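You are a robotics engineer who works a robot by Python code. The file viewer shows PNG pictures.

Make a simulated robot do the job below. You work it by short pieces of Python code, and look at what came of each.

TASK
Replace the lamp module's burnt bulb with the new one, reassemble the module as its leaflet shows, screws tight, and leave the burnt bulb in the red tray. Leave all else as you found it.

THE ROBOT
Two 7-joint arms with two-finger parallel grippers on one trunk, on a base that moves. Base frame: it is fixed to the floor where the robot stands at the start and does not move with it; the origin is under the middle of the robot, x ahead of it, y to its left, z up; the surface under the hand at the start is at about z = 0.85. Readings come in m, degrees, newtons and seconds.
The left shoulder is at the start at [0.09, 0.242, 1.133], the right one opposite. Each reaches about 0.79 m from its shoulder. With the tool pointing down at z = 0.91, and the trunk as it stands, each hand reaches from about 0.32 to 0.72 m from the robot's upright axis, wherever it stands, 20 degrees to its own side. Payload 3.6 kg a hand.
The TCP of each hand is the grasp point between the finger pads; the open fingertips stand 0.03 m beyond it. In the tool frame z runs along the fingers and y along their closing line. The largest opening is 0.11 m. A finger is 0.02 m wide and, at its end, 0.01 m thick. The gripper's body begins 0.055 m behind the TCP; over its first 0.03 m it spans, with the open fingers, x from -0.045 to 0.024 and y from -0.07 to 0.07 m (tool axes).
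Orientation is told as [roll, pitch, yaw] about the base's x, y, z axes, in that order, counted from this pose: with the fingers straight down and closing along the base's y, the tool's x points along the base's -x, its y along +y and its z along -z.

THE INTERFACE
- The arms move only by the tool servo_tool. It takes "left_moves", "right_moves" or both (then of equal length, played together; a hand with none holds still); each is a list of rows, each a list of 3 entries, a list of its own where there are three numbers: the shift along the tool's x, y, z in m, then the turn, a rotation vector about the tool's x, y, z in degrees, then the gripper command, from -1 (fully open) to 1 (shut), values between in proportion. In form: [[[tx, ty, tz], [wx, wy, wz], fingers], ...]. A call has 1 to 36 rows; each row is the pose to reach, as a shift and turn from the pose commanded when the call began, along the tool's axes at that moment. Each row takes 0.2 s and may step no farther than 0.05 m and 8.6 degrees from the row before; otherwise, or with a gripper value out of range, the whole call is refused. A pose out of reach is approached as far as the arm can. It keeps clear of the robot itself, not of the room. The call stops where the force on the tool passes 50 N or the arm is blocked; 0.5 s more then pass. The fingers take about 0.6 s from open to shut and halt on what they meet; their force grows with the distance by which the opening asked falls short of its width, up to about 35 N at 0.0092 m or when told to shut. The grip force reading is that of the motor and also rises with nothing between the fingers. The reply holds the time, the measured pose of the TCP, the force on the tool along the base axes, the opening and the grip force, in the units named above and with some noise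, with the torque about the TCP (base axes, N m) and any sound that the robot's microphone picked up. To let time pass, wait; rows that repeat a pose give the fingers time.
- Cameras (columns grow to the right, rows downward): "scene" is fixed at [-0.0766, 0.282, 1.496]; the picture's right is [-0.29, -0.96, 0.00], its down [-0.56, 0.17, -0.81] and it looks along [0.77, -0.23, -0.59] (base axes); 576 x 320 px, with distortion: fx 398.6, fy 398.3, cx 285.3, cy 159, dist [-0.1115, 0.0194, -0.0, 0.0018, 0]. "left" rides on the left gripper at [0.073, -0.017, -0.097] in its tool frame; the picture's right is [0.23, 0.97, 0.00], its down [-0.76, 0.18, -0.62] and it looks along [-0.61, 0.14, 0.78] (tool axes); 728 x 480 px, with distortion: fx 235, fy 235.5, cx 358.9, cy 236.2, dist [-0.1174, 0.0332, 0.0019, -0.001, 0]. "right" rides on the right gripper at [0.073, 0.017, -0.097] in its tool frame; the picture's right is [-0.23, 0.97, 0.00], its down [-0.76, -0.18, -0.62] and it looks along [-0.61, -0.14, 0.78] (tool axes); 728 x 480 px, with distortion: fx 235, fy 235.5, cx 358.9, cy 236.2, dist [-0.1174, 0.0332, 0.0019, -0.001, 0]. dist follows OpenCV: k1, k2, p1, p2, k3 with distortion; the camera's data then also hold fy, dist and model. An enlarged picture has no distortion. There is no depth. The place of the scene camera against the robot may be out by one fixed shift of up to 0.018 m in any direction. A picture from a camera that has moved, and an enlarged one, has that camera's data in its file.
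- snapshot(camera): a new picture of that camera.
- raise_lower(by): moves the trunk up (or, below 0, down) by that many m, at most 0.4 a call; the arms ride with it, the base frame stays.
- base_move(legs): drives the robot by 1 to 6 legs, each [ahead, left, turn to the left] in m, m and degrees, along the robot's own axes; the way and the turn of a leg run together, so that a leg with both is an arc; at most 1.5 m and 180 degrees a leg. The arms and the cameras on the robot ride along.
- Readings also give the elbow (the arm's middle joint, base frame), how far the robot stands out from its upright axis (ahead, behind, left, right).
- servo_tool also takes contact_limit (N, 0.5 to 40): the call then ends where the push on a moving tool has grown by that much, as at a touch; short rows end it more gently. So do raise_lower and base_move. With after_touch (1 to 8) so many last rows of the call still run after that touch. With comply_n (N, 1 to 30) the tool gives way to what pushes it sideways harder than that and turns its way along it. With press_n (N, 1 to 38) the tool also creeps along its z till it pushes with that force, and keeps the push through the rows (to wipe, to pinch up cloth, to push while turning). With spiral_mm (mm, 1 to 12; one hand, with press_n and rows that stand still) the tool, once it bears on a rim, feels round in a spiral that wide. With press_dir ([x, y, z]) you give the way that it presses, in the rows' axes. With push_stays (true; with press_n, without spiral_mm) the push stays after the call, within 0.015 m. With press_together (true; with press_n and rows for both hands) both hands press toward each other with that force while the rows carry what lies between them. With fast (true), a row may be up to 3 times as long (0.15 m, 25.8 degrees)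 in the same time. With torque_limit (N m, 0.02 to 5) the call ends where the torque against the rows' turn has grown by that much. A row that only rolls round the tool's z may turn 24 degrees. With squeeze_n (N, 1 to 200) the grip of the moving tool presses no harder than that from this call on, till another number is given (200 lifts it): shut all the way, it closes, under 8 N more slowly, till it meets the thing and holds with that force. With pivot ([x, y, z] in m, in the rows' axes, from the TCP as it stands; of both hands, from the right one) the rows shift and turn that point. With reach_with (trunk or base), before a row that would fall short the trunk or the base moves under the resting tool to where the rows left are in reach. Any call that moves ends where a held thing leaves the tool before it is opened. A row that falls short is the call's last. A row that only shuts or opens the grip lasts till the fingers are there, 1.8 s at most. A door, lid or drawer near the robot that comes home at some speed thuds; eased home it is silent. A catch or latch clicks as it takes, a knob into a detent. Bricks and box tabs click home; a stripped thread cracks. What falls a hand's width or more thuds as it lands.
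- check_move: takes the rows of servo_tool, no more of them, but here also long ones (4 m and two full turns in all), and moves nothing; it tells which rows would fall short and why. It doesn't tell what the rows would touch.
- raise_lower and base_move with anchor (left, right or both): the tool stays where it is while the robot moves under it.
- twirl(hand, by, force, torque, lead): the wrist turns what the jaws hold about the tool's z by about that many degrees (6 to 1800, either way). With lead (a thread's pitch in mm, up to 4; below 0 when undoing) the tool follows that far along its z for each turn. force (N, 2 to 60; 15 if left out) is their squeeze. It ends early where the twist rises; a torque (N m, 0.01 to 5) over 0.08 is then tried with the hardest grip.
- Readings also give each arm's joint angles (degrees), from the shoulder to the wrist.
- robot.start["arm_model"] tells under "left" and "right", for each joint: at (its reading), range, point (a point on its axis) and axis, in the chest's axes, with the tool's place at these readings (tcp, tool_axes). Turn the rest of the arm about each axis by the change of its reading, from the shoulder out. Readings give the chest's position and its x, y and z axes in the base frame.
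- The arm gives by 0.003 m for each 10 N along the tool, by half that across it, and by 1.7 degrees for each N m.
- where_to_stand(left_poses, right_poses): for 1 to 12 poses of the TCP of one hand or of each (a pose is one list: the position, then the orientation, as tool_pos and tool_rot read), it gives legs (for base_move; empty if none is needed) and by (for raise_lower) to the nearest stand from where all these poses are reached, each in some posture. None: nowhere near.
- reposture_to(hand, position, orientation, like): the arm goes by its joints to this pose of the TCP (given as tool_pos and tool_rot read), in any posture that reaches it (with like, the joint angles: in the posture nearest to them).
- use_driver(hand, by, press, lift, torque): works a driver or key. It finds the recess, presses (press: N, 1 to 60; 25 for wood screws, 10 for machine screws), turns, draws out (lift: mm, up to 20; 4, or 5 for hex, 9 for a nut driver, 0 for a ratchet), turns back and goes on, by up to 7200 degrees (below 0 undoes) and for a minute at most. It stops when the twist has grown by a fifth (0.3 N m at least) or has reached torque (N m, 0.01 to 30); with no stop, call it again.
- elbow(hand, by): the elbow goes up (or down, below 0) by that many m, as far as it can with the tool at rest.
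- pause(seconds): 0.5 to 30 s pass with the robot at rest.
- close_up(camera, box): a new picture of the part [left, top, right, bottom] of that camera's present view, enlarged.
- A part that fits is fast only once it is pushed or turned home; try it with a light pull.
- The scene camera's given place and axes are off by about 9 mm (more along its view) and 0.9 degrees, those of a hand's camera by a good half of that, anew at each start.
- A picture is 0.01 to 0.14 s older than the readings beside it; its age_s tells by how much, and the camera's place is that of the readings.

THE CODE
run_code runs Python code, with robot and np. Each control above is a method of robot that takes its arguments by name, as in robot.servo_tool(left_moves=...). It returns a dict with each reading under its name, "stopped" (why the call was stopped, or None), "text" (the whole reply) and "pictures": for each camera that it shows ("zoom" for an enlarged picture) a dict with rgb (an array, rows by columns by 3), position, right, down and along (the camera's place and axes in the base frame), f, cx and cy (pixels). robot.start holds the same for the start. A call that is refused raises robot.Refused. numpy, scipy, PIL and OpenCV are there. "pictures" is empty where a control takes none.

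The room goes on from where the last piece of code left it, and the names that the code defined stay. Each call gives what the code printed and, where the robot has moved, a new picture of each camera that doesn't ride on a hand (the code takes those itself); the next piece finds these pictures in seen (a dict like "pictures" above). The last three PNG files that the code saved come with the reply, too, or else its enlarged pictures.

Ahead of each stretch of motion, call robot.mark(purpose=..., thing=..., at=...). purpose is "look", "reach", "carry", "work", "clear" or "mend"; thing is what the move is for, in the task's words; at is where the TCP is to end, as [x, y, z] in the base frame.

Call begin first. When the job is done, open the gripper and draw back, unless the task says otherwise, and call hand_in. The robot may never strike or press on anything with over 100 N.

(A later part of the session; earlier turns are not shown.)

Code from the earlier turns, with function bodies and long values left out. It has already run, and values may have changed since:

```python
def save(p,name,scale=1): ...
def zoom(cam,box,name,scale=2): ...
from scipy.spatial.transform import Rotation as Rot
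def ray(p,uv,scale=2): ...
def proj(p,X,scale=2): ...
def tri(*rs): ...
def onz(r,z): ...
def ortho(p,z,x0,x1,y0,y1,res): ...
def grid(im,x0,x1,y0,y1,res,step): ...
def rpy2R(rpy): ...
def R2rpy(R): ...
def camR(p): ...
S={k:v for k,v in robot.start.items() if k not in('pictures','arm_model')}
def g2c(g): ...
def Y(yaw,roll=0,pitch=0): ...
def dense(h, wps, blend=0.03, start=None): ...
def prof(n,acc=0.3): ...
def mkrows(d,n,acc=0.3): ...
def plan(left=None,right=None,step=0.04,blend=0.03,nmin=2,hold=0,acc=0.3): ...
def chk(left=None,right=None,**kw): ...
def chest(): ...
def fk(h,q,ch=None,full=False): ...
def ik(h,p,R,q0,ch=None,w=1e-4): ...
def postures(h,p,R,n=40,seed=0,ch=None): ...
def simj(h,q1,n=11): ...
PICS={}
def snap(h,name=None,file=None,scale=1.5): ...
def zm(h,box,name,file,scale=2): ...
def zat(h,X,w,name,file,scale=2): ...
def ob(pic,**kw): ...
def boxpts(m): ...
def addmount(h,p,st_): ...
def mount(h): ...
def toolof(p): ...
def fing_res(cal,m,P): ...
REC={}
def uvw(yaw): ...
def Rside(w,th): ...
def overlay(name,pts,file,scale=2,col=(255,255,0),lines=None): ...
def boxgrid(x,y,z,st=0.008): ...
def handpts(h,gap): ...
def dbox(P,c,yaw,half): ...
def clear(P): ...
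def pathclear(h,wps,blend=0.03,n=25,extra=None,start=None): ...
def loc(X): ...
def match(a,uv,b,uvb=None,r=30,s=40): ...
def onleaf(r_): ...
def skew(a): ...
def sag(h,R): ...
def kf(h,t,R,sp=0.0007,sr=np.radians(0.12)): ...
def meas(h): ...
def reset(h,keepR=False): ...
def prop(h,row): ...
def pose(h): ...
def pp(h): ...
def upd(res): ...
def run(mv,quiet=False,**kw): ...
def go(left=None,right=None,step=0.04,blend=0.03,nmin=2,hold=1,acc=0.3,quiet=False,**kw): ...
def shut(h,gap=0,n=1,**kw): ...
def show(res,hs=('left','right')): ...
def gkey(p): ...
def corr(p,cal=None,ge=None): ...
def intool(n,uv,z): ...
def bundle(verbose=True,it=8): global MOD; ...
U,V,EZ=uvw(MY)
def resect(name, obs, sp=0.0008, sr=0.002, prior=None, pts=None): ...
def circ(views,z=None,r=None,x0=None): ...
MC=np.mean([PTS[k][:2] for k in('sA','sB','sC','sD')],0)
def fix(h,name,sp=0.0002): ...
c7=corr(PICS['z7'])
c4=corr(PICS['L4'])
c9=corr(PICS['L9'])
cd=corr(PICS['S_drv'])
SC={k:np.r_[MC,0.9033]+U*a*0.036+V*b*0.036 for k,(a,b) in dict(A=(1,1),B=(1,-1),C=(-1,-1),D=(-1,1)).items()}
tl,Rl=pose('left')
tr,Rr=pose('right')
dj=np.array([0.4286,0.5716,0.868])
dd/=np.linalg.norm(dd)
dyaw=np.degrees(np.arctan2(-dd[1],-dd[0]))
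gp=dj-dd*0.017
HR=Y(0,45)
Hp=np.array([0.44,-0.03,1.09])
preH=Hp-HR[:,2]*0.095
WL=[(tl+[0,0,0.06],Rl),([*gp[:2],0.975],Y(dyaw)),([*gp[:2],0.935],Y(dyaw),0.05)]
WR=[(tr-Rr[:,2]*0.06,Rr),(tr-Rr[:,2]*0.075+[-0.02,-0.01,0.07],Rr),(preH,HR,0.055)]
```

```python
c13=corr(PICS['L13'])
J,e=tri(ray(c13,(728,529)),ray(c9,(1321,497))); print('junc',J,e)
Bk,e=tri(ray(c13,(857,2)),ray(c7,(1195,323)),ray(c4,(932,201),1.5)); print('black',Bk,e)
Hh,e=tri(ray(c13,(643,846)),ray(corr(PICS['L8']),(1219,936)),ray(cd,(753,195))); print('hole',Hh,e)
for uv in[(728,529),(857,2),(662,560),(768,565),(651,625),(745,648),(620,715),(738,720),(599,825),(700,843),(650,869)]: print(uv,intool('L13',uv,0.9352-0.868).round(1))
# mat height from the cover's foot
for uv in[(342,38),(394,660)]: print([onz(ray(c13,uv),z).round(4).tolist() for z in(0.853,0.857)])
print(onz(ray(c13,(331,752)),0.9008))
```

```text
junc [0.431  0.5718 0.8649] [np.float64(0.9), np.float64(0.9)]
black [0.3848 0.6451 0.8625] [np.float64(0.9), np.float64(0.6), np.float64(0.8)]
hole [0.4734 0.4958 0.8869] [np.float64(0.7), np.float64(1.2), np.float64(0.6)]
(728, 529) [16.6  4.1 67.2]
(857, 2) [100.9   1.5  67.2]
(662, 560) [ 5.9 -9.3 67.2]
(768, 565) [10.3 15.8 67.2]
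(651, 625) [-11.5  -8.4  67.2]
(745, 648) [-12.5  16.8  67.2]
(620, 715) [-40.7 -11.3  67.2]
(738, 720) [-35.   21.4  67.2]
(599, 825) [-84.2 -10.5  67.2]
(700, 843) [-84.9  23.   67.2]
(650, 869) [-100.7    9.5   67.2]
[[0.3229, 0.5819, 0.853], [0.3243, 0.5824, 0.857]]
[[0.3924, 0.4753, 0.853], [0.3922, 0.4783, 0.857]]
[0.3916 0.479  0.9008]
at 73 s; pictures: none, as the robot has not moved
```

```python
t,R=pose('left'); g=t+R@np.array([0.0016,0.0043,0]); g[2]=0.886; Rd=Y(-58.1)
go(left=[([*g[:2],0.91],Rd,0.048),(g,Rd,0.044)],step=0.02)
shut('left',0,squeeze_n=200)
REC['drv_in']=pose('left')
zm('left',[150,0,600,300],'L14','a.png')
zL=np.array([0,-1,-1])/2**.5; xL=np.array([0,1,-1])/2**.5; HL=np.stack([xL,np.cross(zL,xL),zL],1)
HLp=Hp+0.049*xL-0.019*zL; print(HLp,R2rpy(HL))
t,R=pose('left')
WL=[(t+[0,0,0.09],R),([0.45,0.28,1.07],Y(-80)),(HLp,HL)]
chk(left=WL); print(ik('left',HLp,HL,[110,31,-95,100,130,-106,10]))
```

```text
t 74.6 stopped: None
left pos [0.4397, 0.5613, 0.8846] rot [-0.2, 0.1, -58.3] F [0.2, 1.0, -0.6] T [0.0, 0.01, -0.03] gap 0.0441 gf 0.2 q [91, 84, -88, 87, 119, -98, -25]
  innov mm [ 0.5  1.6 -1.4] [ 0.6  0.9 -0.4] deg [-0.02  0.22 -0.2 ]
left est [0.4395 0.5604 0.8855] [ -0.08   0.03 -58.21] sd [0.33 0.33 0.33]
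t 75.5 stopped: None
left pos [0.4401, 0.5615, 0.8837] rot [0.0, -0.2, -58.3] F [-0.98, -0.15, 1.23] T [-0.03, 0.05, 0.01] gap 0.0263 gf 35.9 q [91, 84, -88, 87, 119, -97, -25]
left est [0.4395 0.5604 0.8855] [ -0.08   0.03 -58.21] sd [0.34 0.33 0.34]
[0.44   0.0181 1.0688] [  0. -45. -90.]
24 every row is in reach
(array([101.5143,  39.7726, -75.8037, 116.0246, 126.1162, -69.2202,   4.1546]), np.float64(9.823559058915195e-07))
at 76 s; pictures: scene, a.png
```

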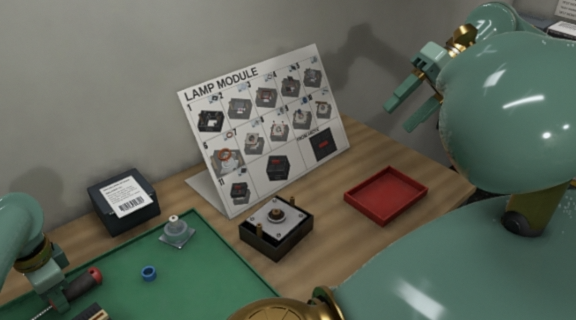

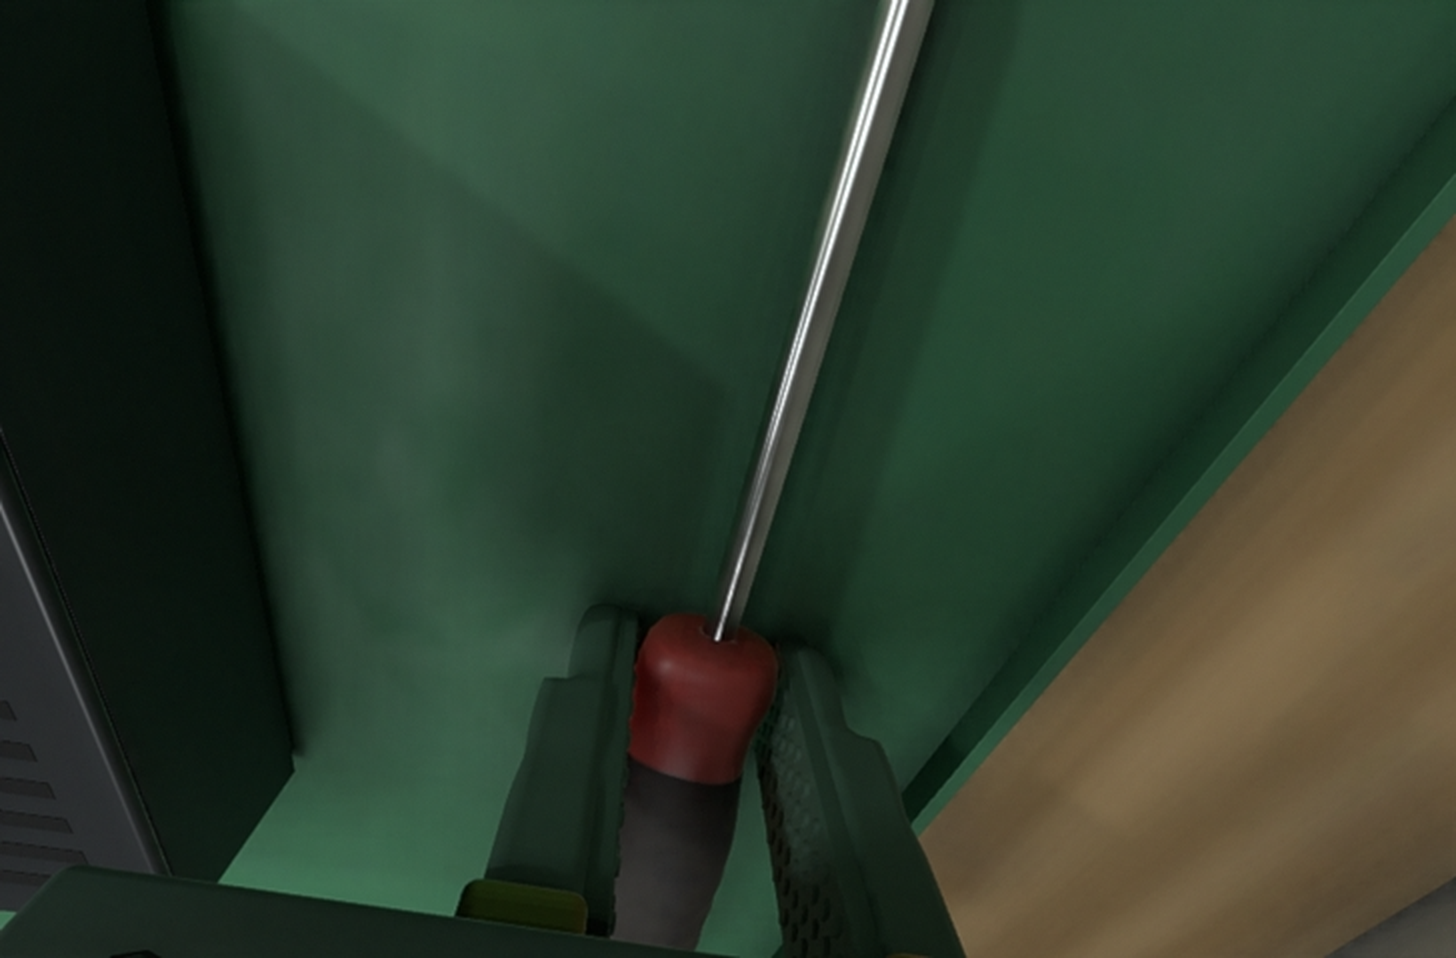

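```python
robot.mark(purpose='carry',thing='screwdriver, to the right hand',at=HLp.tolist())
go(left=WL,step=0.04,blend=0.06)
zm('left',[150,0,600,300],'L15','a.png')
zat('right',HLp+0.01*zL,260,'R13','b.png')
zm('scene',[290,70,450,190],'S15','c.png')
```

```text
t 80.8 stopped: None
left pos [0.4373, 0.0185, 1.0699] rot [0.1, -44.9, -90.2] F [0.4, -0.3, -0.2] T [0.02, -0.01, -0.02] gap 0.0263 gf 34.4 q [95, 38, -67, 117, 124, -77, 10]
  innov mm [-2.7  0.4  1.1] [-1.  -0.7  0. ] deg [ 0.1  -0.07 -0.13]
left est [0.438  0.0181 1.0694] [  0.05 -44.94 -90.13] sd [0.42 0.38 0.42]
at 81 s; pictures: scene, a.png, b.png, c.png
```

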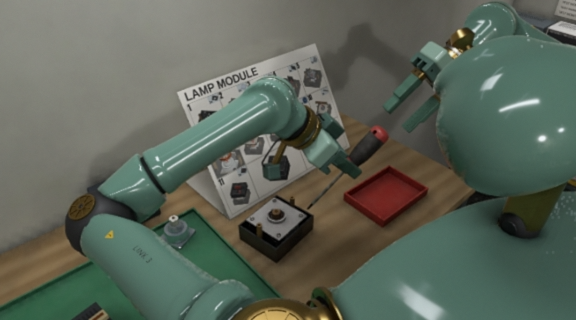

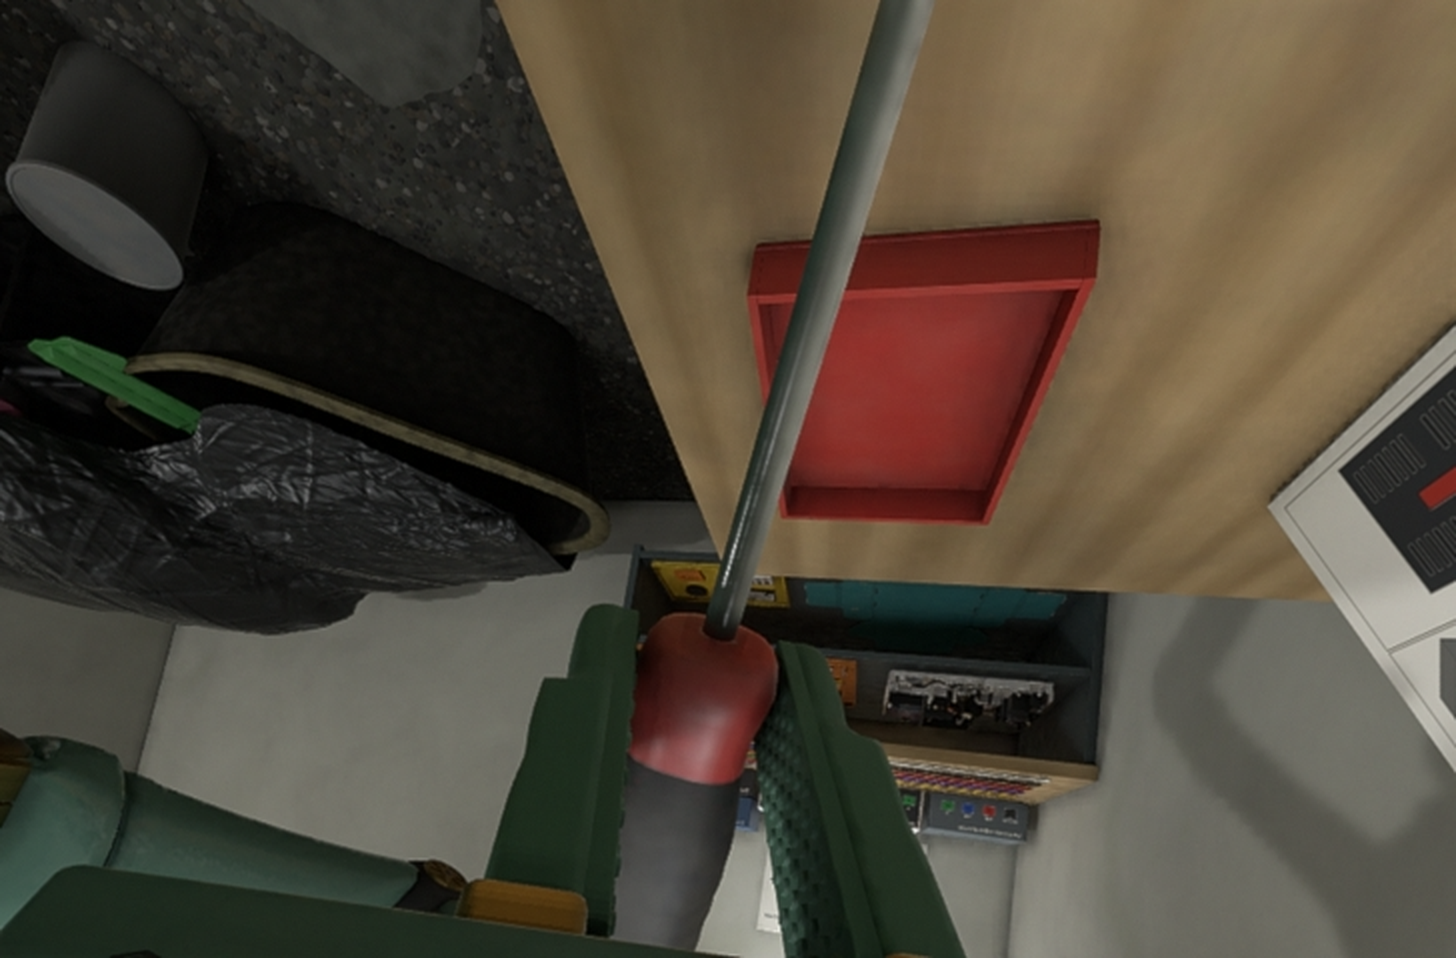

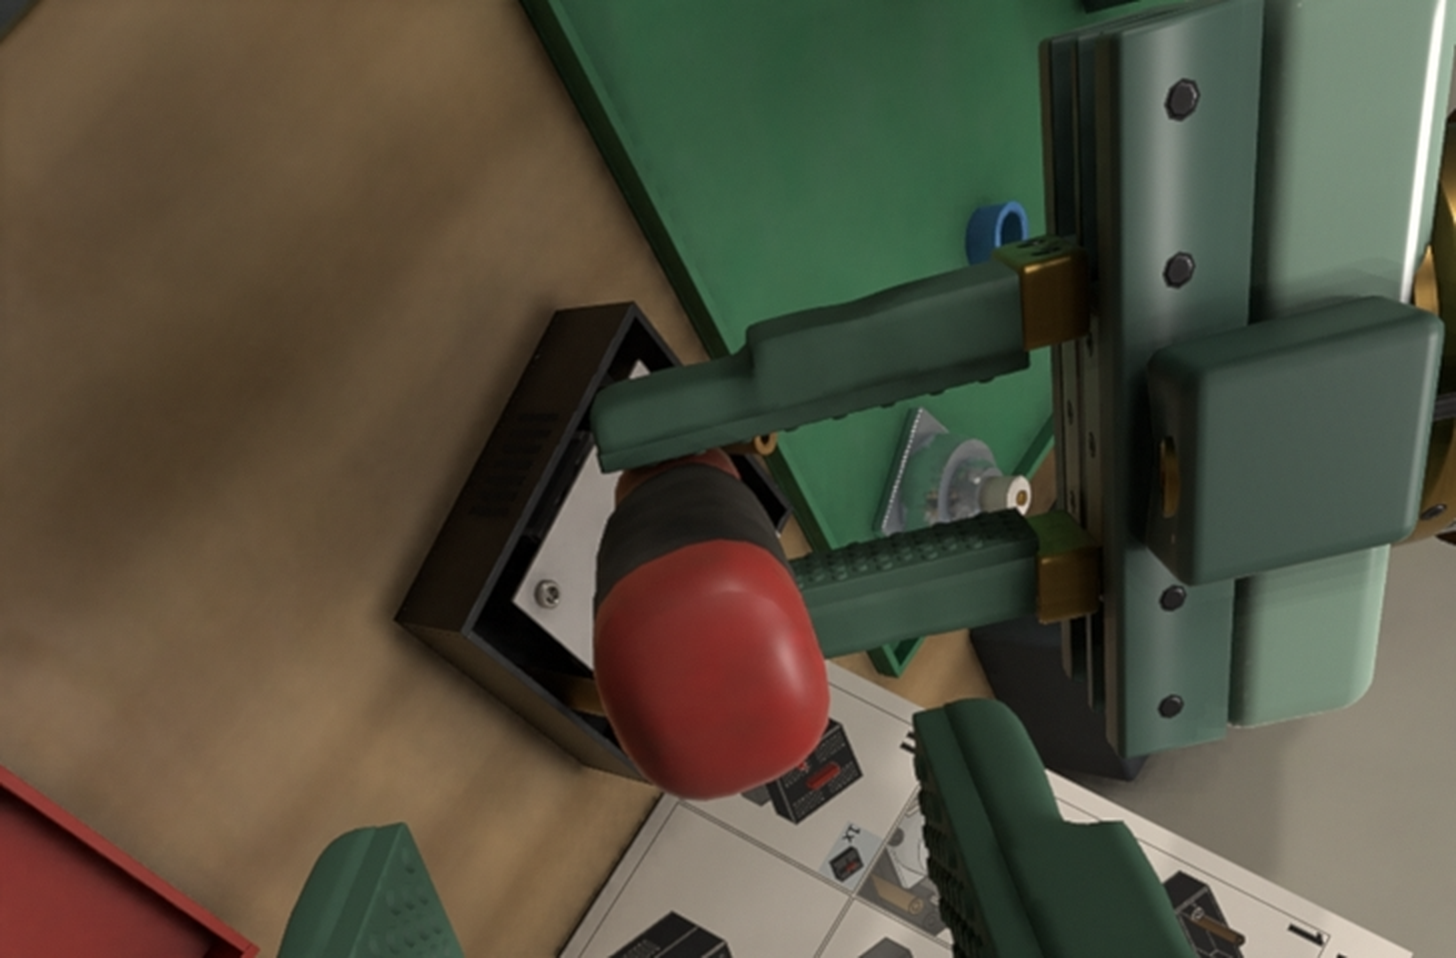

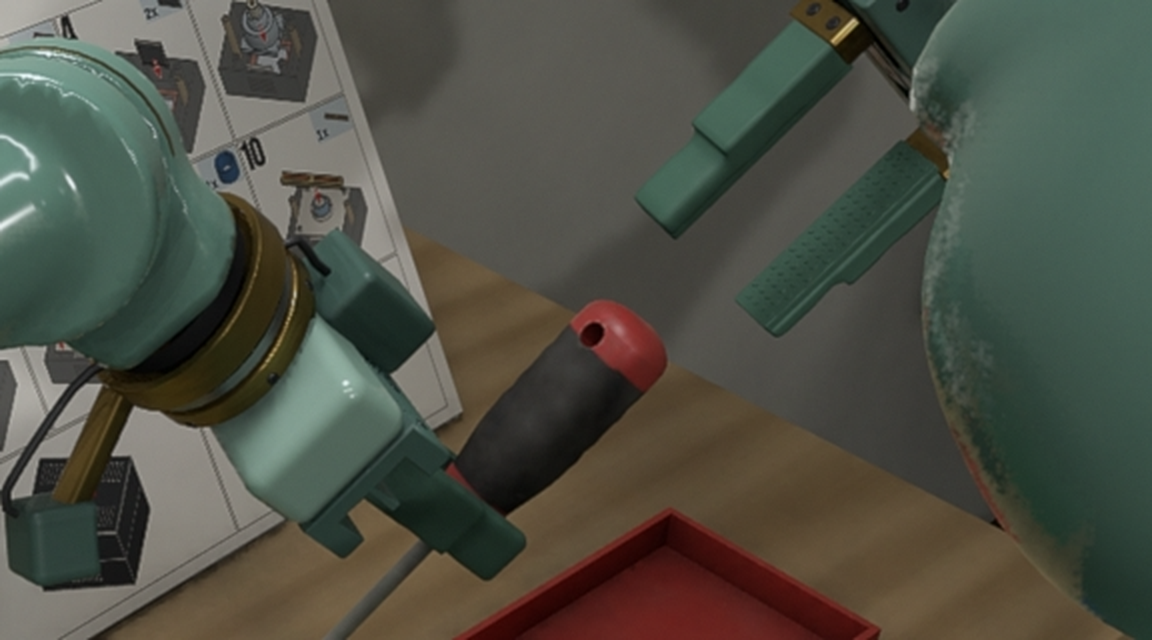

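```python
zm('scene',[295,120,395,215],'S16','a.png')
snap('left','L16','b.png',2)
```

```text
at 81 s; pictures: a.png, b.png
```

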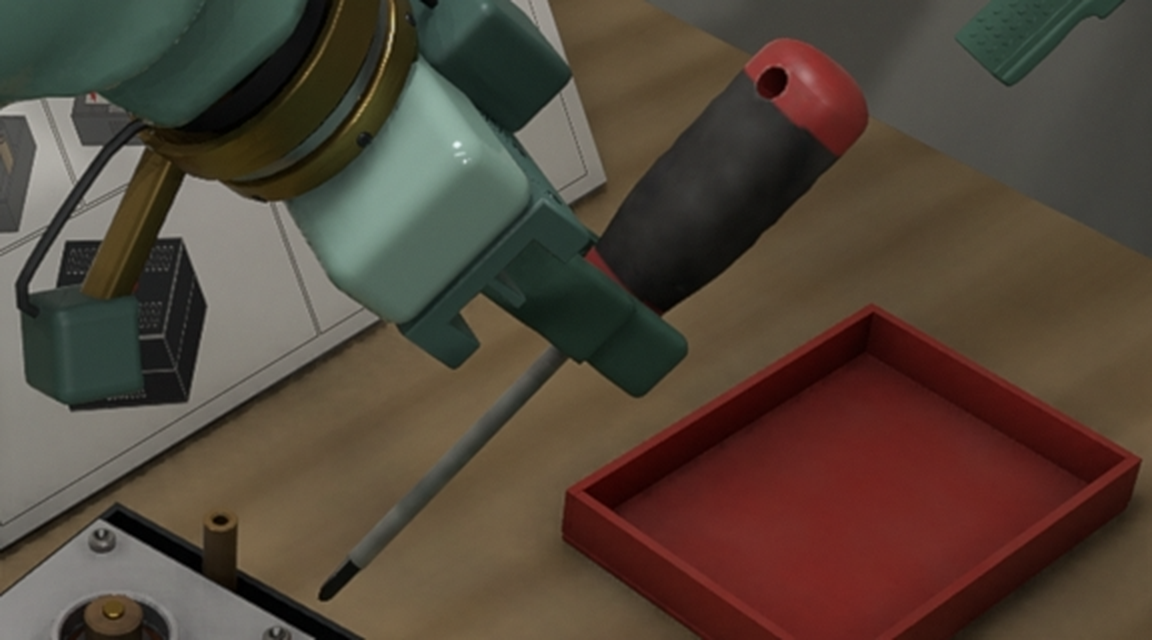

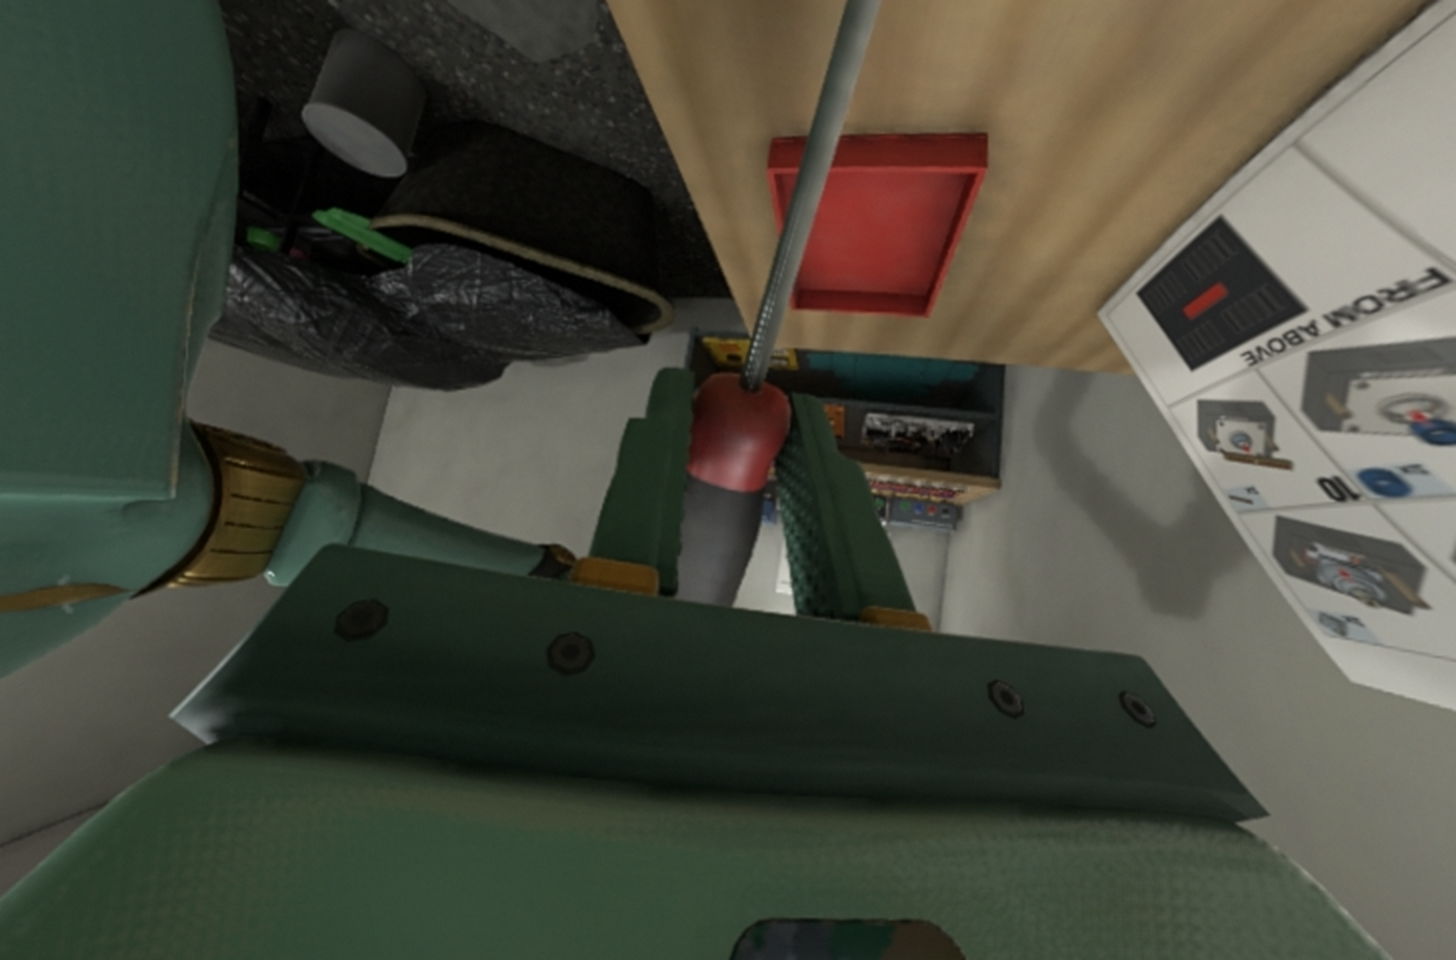

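```python
def plane(name,a,b):
    c=corr(PICS[name]); o,d1=ray(c,a); _,d2=ray(c,b); n=np.cross(d1,d2); return o,n/np.linalg.norm(n)
def onplane(r_,pl): o,d=r_; return o+d*((pl[0]-o)@pl[1])/(d@pl[1])
resect('L15',dict(T1=(1097,277),T2=(749,295),T1b=(1099,220),T3=(779,519)),prior=pose('left'),sp=0.0005)
cr=resect('R13',{'hC':(633,302),'hB':(464,631),'pB':(513,601),'post-':(765,443),'bulb':(1021,497),'matc':(899,676),'sB':(549,593)},prior=pose('right'),sp=0.0005)
pl=plane('L15',(907,0),(722,625)); cs=corr(PICS['S16']); cl=corr(PICS['L15'])
tip=onplane(ray(cs,(322,598)),pl); s1=onplane(ray(cs,(560,357)),pl); bt=onplane(ray(cs,(833,72)),pl); mid=onplane(ray(cs,(706,198)),pl)
for X in(tip,s1,mid,bt): print((cl['tR'].T@(X-cl['tt'])*1000).round(1),(cr['tR'].T@(X-cr['tt'])*1000).round(1))
ax=(tip-s1)/np.linalg.norm(tip-s1); print(ax,np.linalg.norm(tip-bt),(tip-bt)/np.linalg.norm(tip-bt))
overlay('R13',[bt,bt+ax*0.01,bt+ax*0.05,bt+ax*0.1,cl['tt']+cl['tR']@[-0.0097,-0.0141,0.0299]],'a.png',lines=[[bt+ax*s_+0.0155*(np.cos(a)*HL[:,1]+np.sin(a)*HL[:,2]) for a in np.linspace(0,6.3,40)] for s_ in(0.012,0.05)])
```

```text
L15 err mm [0.6 0.4 0.2] deg [-0.04  0.    0.01] res 1.7 tcp [0.4379 0.018  1.0696] [  0.01 -44.95 -90.04]
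R13 err mm [-0.9  1.  -1.2] deg [-0.01  0.1   0.04] res 3.8 tcp [ 0.4399 -0.0977  1.1577] [44.92 -0.18 -0.09]
[116.    1.1  25.2] [  1.6  -5.1 260.2]
[19.1  0.6 21.1] [  1.9  -1.3 163.3]
[-39.3  -0.4  15. ] [  2.8   4.6 104.8]
[-85.5  -0.5  14. ] [ 2.7  5.6 58.7]
[ 0.0062  0.6772 -0.7358] 0.20179958050949656 [ 0.0087  0.6674 -0.7447]
at 81 s; pictures: a.png
```

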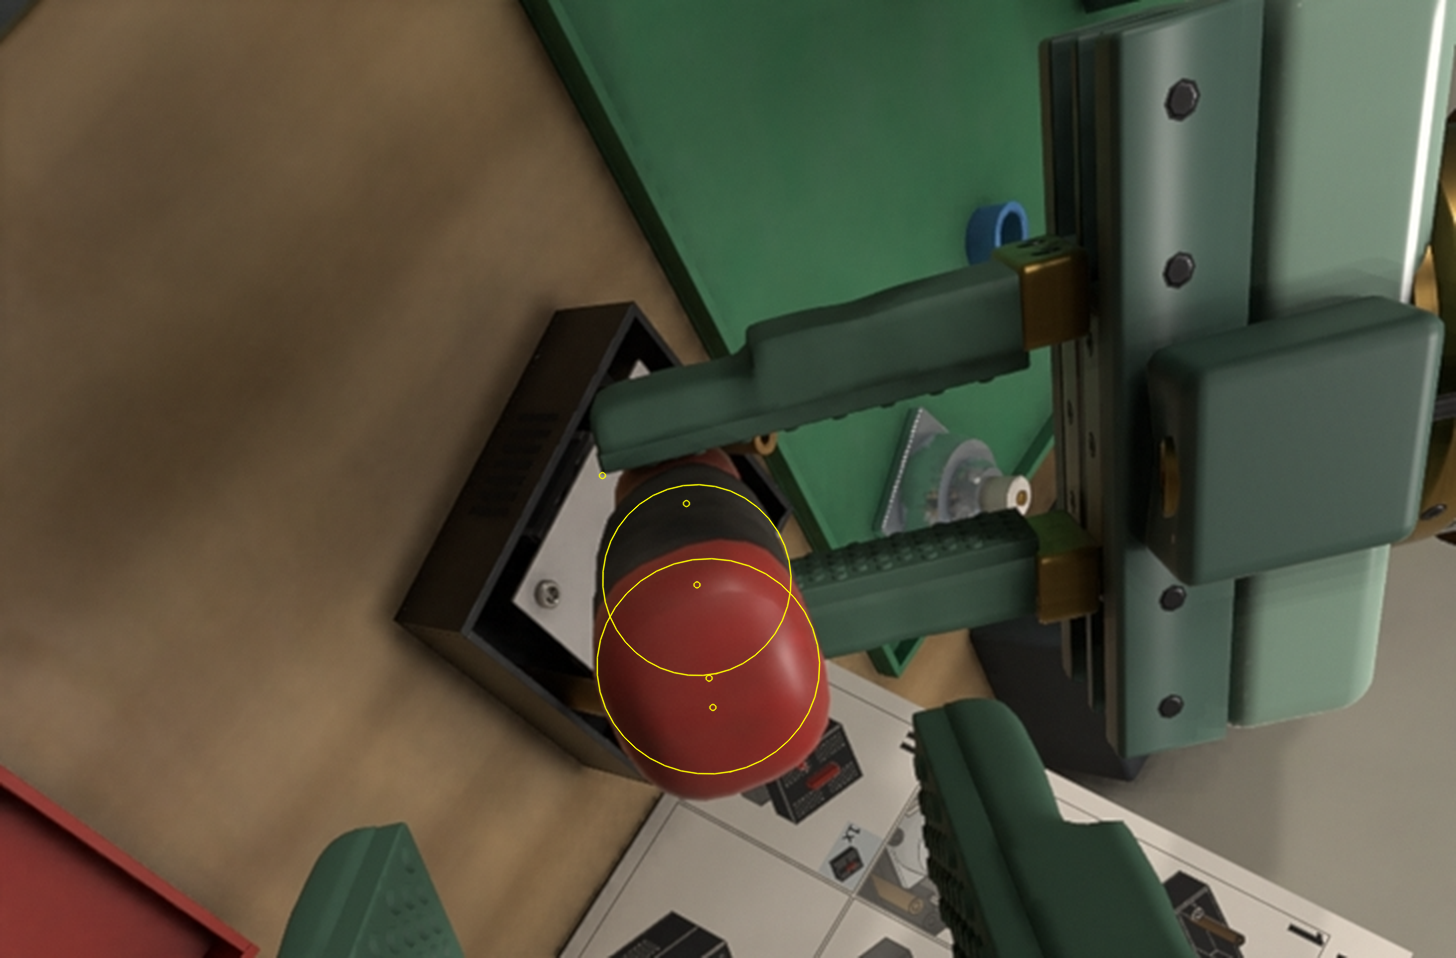

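```python
tr,Rr=pose('right')
tipl=np.array([2.0,-5.2,260.2])/1000; btl=np.array([3.1,4.2,58.7])/1000
a_=(tipl-btl)/np.linalg.norm(tipl-btl); rv=np.cross([0,0,1],a_); Rt=Rr@Rot.from_rotvec(rv).as_matrix(); pt=tr+Rr@(btl+a_*0.039)
print(pt,R2rpy(Rt)); W=[(pt-Rt[:,2]*0.06,Rt,0.055),(pt,Rt,0.046)]
chk(right=W)
robot.mark(purpose='reach',thing="screwdriver's handle, from behind",at=pt.tolist())
go(right=W,step=0.025,blend=0.02)
print(S['left_ft_force'])
zm('scene',[295,100,420,215],'S17','a.png')
zat('right',pt+Rt[:,2]*0.03,300,'R14','b.png')
```

```text
[ 0.4372 -0.0269  1.0901] [42.2659 -0.3688 -0.2566]
4 every row is in reach
t 82.3 stopped: None
right pos [0.4364, -0.0283, 1.0905] rot [42.2, -0.2, -0.4] F [-0.4, 0.1, -0.1] T [0.04, 0.0, 0.01] gap 0.0468 gf 0.0 q [106, 40, -77, 116, -90, 73, -124]
  innov mm [-0.8 -1.4  0.4] [-1.6 -0.5  1.4] deg [-0.06  0.17 -0.14]
right est [ 0.4365 -0.0275  1.0906] [42.27 -0.23 -0.37] sd [0.36 0.36 0.35]
[-0.2, -0.5, -1.3]
at 82 s; pictures: scene, a.png, b.png
```

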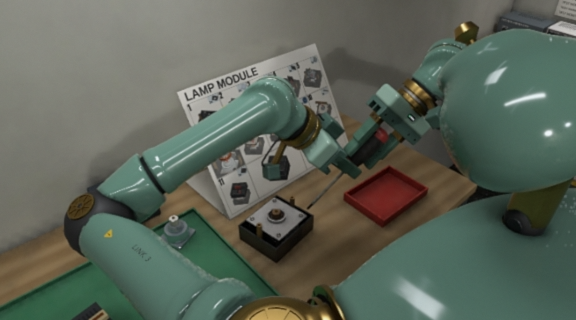

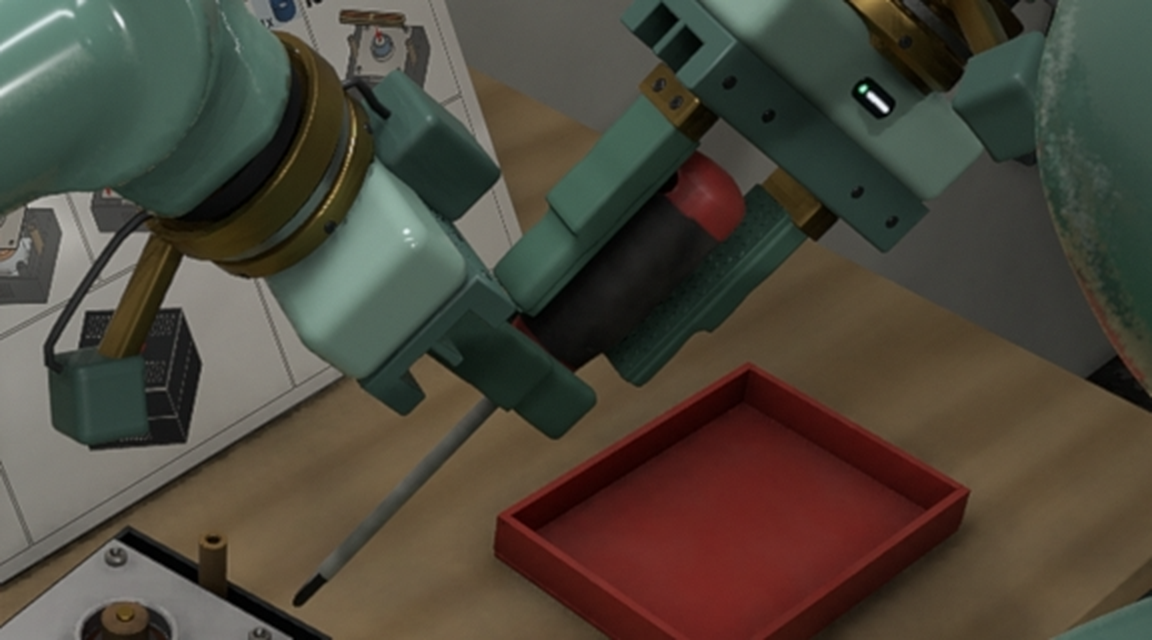

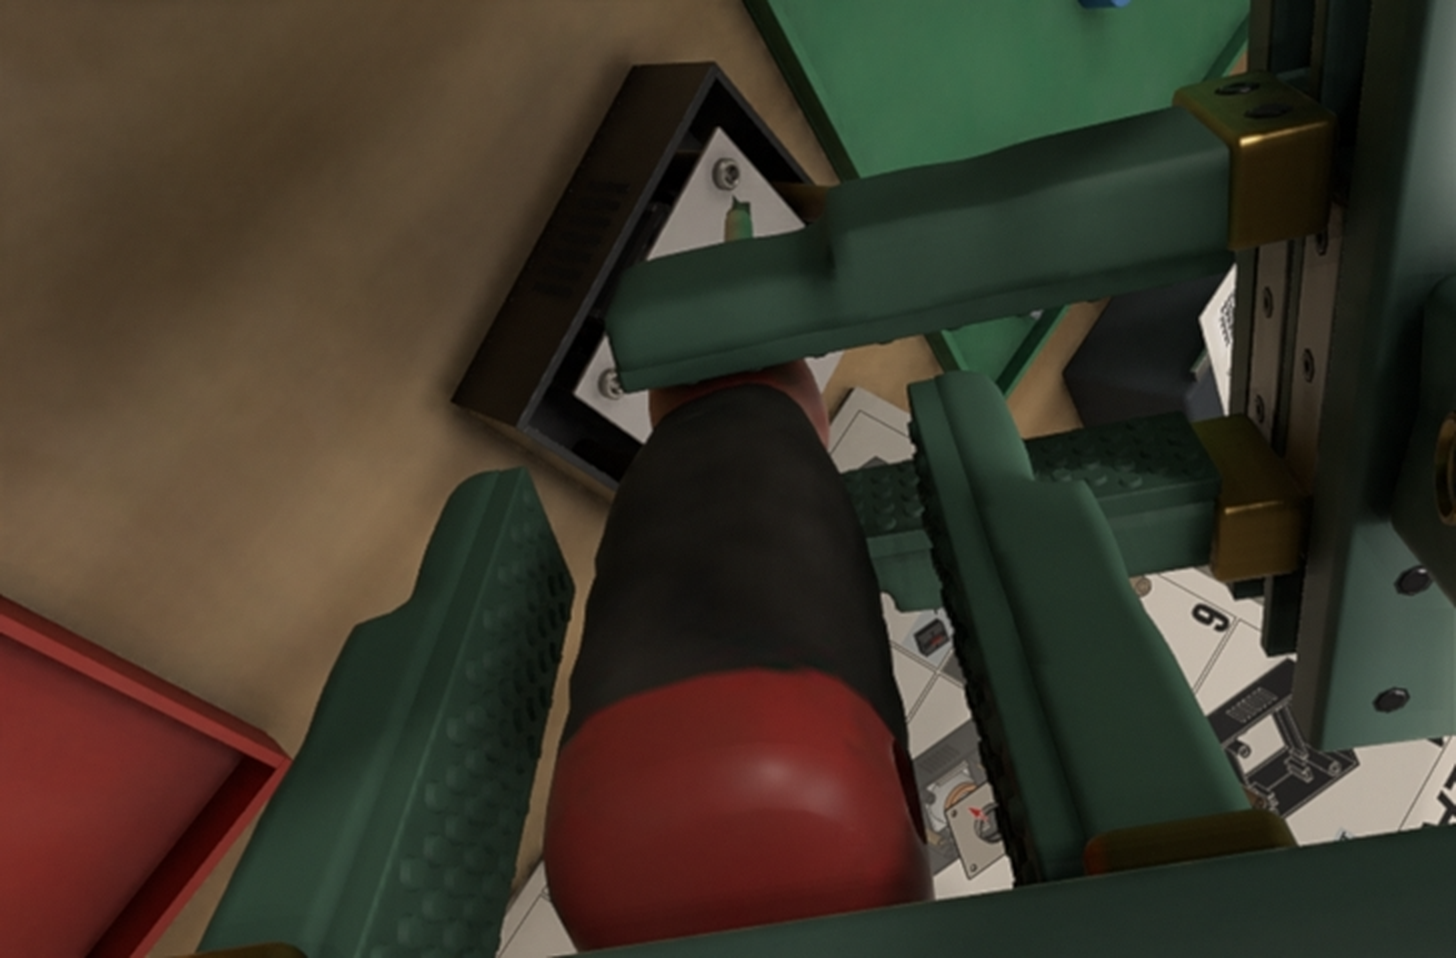

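```python
cr=resect('R14',{'hC':(714,62),'hB':(520,429),'pB':(574,395),'pC':(719,126),'sC':(729,173),'T1':(290,762)},prior=pose('right'),sp=0.0005)
X,e=tri(ray(cr,(737,198)),ray(corr(PICS['S17']),(296,604))); print((cr['tR'].T@(X-cr['tt'])*1000).round(1),e)
print(intool('R14',(737,198),0.163))
o,d=ray(cr,(620,392)); o=cr['tR'].T@(o-cr['tt']); d=cr['tR'].T@d; print('left finger corner',onz((o,d),0.0385)*1000)
```

```text
R14 err mm [ 1.3  1.1 -1.3] deg [ 0.03 -0.13  0.14] res 2.4 tcp [ 0.4366 -0.0268  1.0903] [42.39 -0.25 -0.35]
[ -0.4   0.  162.4] [np.float64(0.4), np.float64(0.4)]
[ -0.2502  -0.2642 163.    ]
left finger corner [ 12.8513 -11.6662  38.5   ]
at 82 s; pictures: none, as the robot has not moved
```

```python
res=shut('right',0,squeeze_n=200); show(res,['left'])
REC['hand_R']=pose('right'); REC['hand_L']=pose('left')
robot.mark(purpose='clear',thing='screwdriver, now in the right hand',at=(pose('left')[0]-pose('left')[1][:,2]*0.06).tolist())
res=shut('left',0.05); show(res,['right'])
zm('right',[214,130,514,328],'R15','b.png')
zm('scene',[295,100,420,215],'S18','a.png')
```

```text
t 82.9 stopped: None
right pos [0.4369, -0.0284, 1.0908] rot [42.2, -0.2, -0.4] F [0.19, -0.13, 0.19] T [-0.02, -0.03, 0.01] gap 0.029 gf 34.7 q [106, 40, -77, 116, -90, 73, -124]
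right est [ 0.4365 -0.0275  1.0906] [42.27 -0.23 -0.37] sd [0.36 0.36 0.36]
t 82.9 stopped: None
left pos [0.4372, 0.0189, 1.0699] rot [0.1, -44.9, -90.2] F [0.21, 0.48, -1.28] T [0.02, 0.01, 0.0] gap 0.0262 gf 34.8 q [94, 38, -67, 117, 124, -76, 9]
t 83.5 stopped: None
left pos [0.437, 0.0182, 1.0687] rot [0.1, -44.9, -90.2] F [-0.4, 0.56, -0.18] T [-0.03, 0.02, -0.01] gap 0.0503 gf 0.0 q [94, 38, -67, 117, 124, -77, 9]
left est [0.438  0.0181 1.0694] [  0.05 -44.94 -90.13] sd [0.43 0.38 0.42]
t 83.5 stopped: None
right pos [0.4366, -0.028, 1.0905] rot [42.2, -0.1, -0.4] F [0.27, -0.11, 0.34] T [-0.03, 0.02, 0.04] gap 0.029 gf 35.2 q [106, 40, -77, 116, -90, 73, -124]
at 84 s; pictures: scene, b.png, a.png
```

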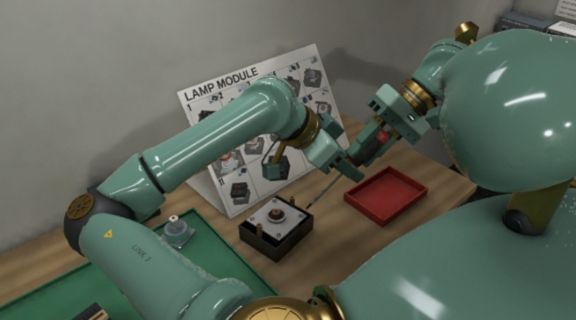

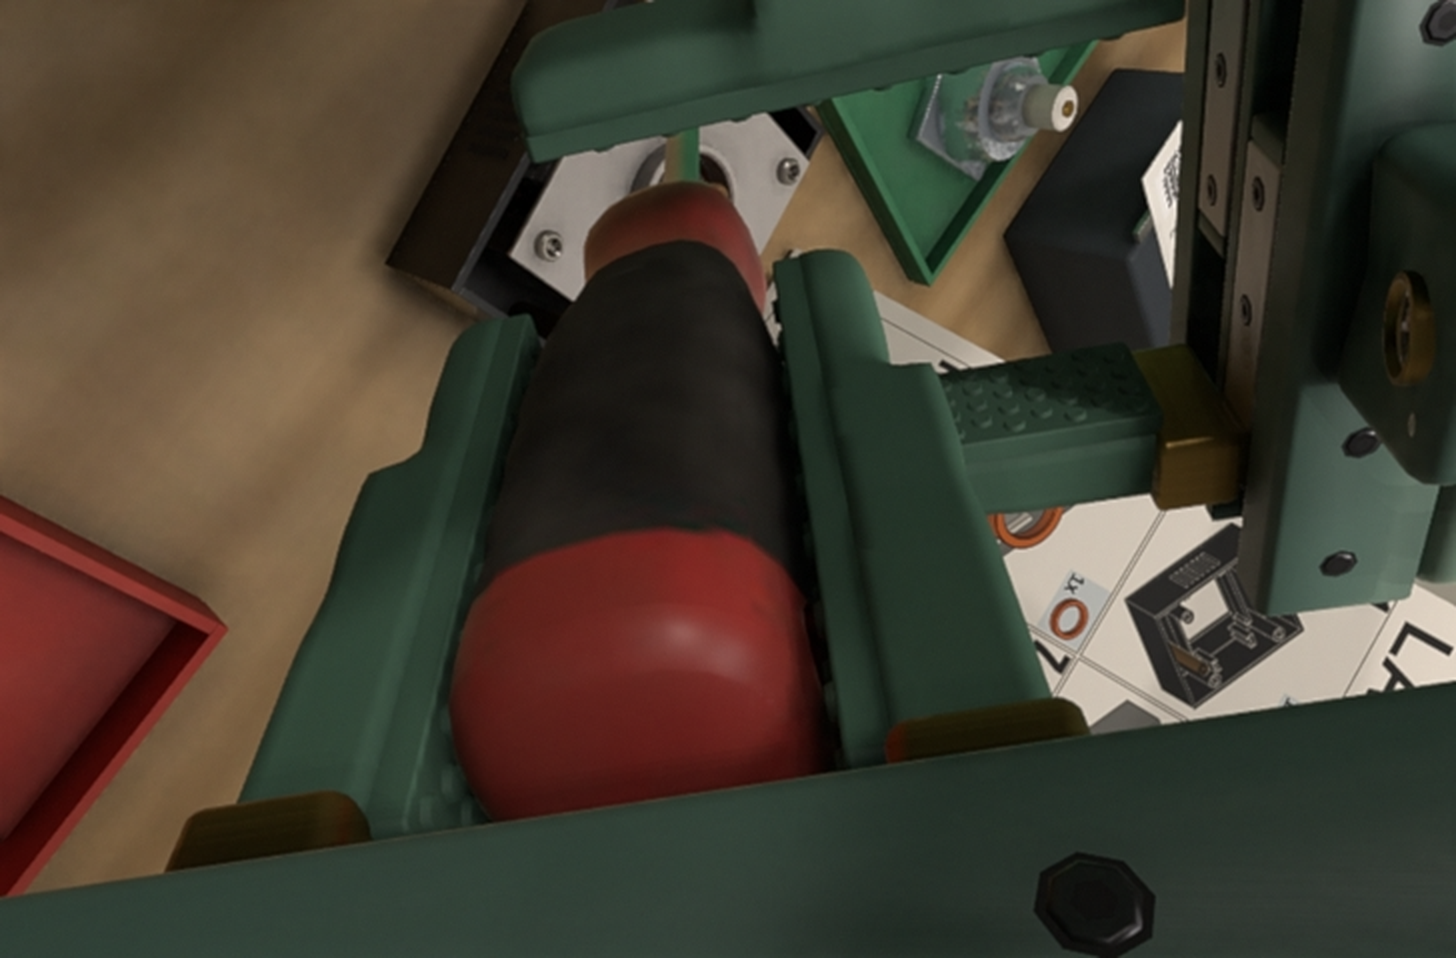

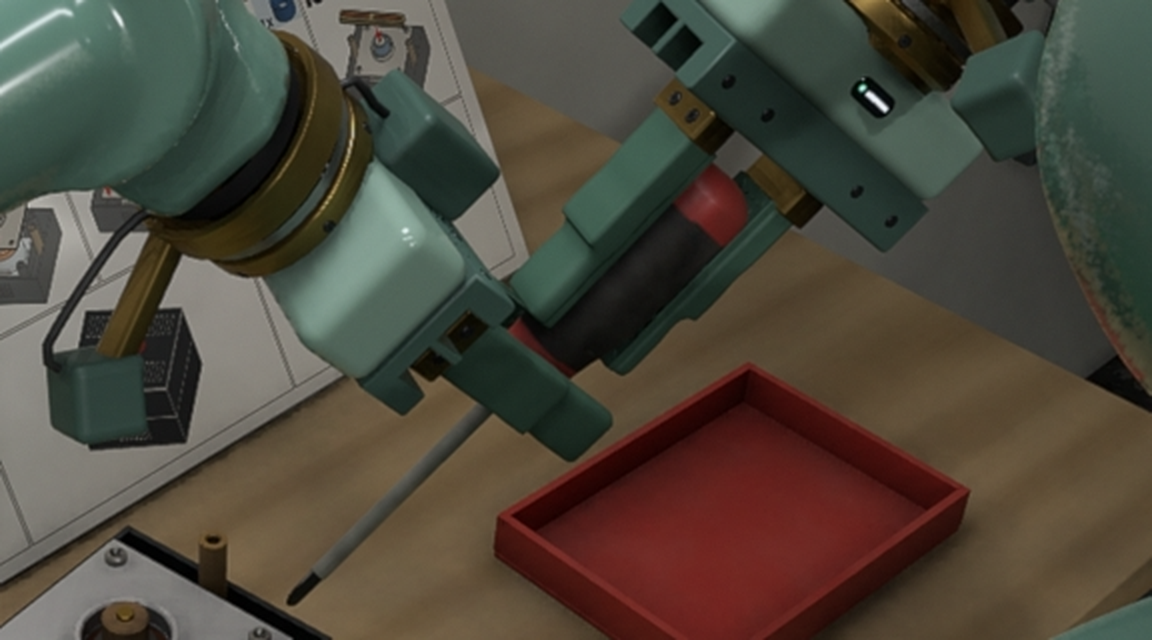

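```python
def Rz(a): return Rot.from_euler('z',a,degrees=True).as_matrix()
def chest_at(psi):
    cp,cR=chest(); b=np.r_[S['robot x, y, heading'][:2],0]; return b+Rz(psi)@(cp-b),Rz(psi)@cR
print(S['left_joint angles'],S['right_joint angles'])
for psi in(22,28):
    ch=chest_at(psi); print('psi',psi)
    for nm,Rs,th in(('cam top',Rside(U,30),30),('cam below',Rside(U,45)@np.diag([-1,-1,1]),45)):
        p_=np.r_[MC,0.868]-U*0.036-0.03*Rs[:,2]
        for q7 in(-150,0,150):
            q,e=ik('left',p_,Rs,[80,40,-70,110,115,-60,q7],ch); print(nm,q.round(0),round(e,4),fk('left',q,ch,True)[2][3].round(2))
    for k in'ABCD':
        q,e=ik('right',SC[k]+[0,0,0.165],Y(-60),[125,0,-100,60,-90,100,-60],ch); print(k,q.round(0),round(e,4))
    for p_ in([0.2035,0.4707,0.893],[0.161,0.568,0.893],[*SC['A'][:2],0.93],[*SC['B'][:2],0.93],[0.554,0.333,0.93],[0.44,0.56,0.885]):
        q,e=ik('left',np.array(p_),Y(-57),[105,60,-95,100,125,-105,0],ch); print(np.round(p_,2),q.round(0),round(e,4))
```

```text
[94.2, 38.0, -67.2, 116.7, 123.9, -76.6, 9.1] [106.3, 40.1, -76.6, 115.9, -90.3, 72.8, -123.7]
psi 22
cam top [ 110.   26. -131.  103.   59.   10. -157.] 0.0 [0.22 0.48 1.16]
cam top [ 101.   32. -119.  103.  151.   -6.  112.] 0.0 [0.2  0.49 1.12]
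cam top [ 68.  35. -76. 103.  96. -39. 163.] 0.0 [0.15 0.49 0.99]
cam below [  97.   30. -104.  103.   98.  -35.   -0.] 0.0 [0.21 0.49 1.1 ]
cam below [ 75.  30. -76. 103.  93. -59.   3.] 0.0 [0.18 0.48 1.01]
cam below [ 75.  30. -76. 103.  93. -59.   3.] 0.0 [0.18 0.48 1.01]
A [ 128.   19. -108.   78.  -98.  106.  -77.] 0.0
B [ 131.   29. -106.   99.  -96.  103.  -64.] 0.0
C [ 131.   18. -104.   95.  -93.  101.  -57.] 0.0
D [ 127.   10. -105.   74.  -97.  106.  -71.] 0.0
[0.2  0.47 0.89] [ 98.  85. -97. 131. 113. -99.  -2.] 0.0
[0.16 0.57 0.89] [100.  95. -99. 119. 115. -98. -25.] 0.0
[0.55 0.11 0.93] [  98.  -15.  -85.   44.  120. -112.   17.] 0.0
[0.49 0.07 0.93] [  98.  -10.  -87.   67.  122. -112.   35.] 0.0
[0.55 0.33 0.93] [ 101.   11.  -91.   52.  124. -108.   -3.] 0.0
[0.44 0.56 0.88] [ 98.  42. -96.  63. 122. -98. -28.] 0.0
psi 28
cam top [ 111.   15. -133.   96.   52.   16. -149.] 0.0 [0.21 0.45 1.16]
cam top [  98.   24. -114.   96.  145.  -12.  120.] 0.0 [0.18 0.48 1.1 ]
cam top [ 71.  27. -79.  96. 102. -40. 158.] 0.0 [0.14 0.48 0.99]
cam below [ 90.  22. -96.  96. 102. -44.  -5.] 0.0 [0.18 0.47 1.07]
cam below [ 77.  21. -78.  96.  96. -60.  -2.] 0.0 [0.17 0.46 1.01]
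cam below [ 74.  21. -74.  96.  95. -63.  -2.] 0.0 [0.17 0.46 1.  ]
A [ 130.   29. -110.   87.  -98.  105.  -73.] 0.0
B [ 134.   37. -108.  106.  -97.  104.  -61.] 0.0
C [ 133.   26. -106.  102.  -94.  100.  -53.] 0.0
D [ 129.   19. -107.   83.  -96.  105.  -66.] 0.0
[0.2  0.47 0.89] [ 99.  74. -98. 126. 114. -99.  -1.] 0.0
[0.16 0.57 0.89] [100.  84. -98. 115. 116. -98. -24.] 0.0
[0.55 0.11 0.93] [ 100.  -23.  -90.   38.  120. -103.    8.] 0.0782
[0.49 0.07 0.93] [ 100.  -20.  -90.   57.  124. -109.   26.] 0.0
[0.55 0.33 0.93] [ 100.   -5.  -89.   33.  123. -109.  -13.] 0.0
[0.44 0.56 0.88] [  95.   30.  -88.   52.  119. -103.  -31.] 0.0
at 84 s; pictures: none, as the robot has not moved
```

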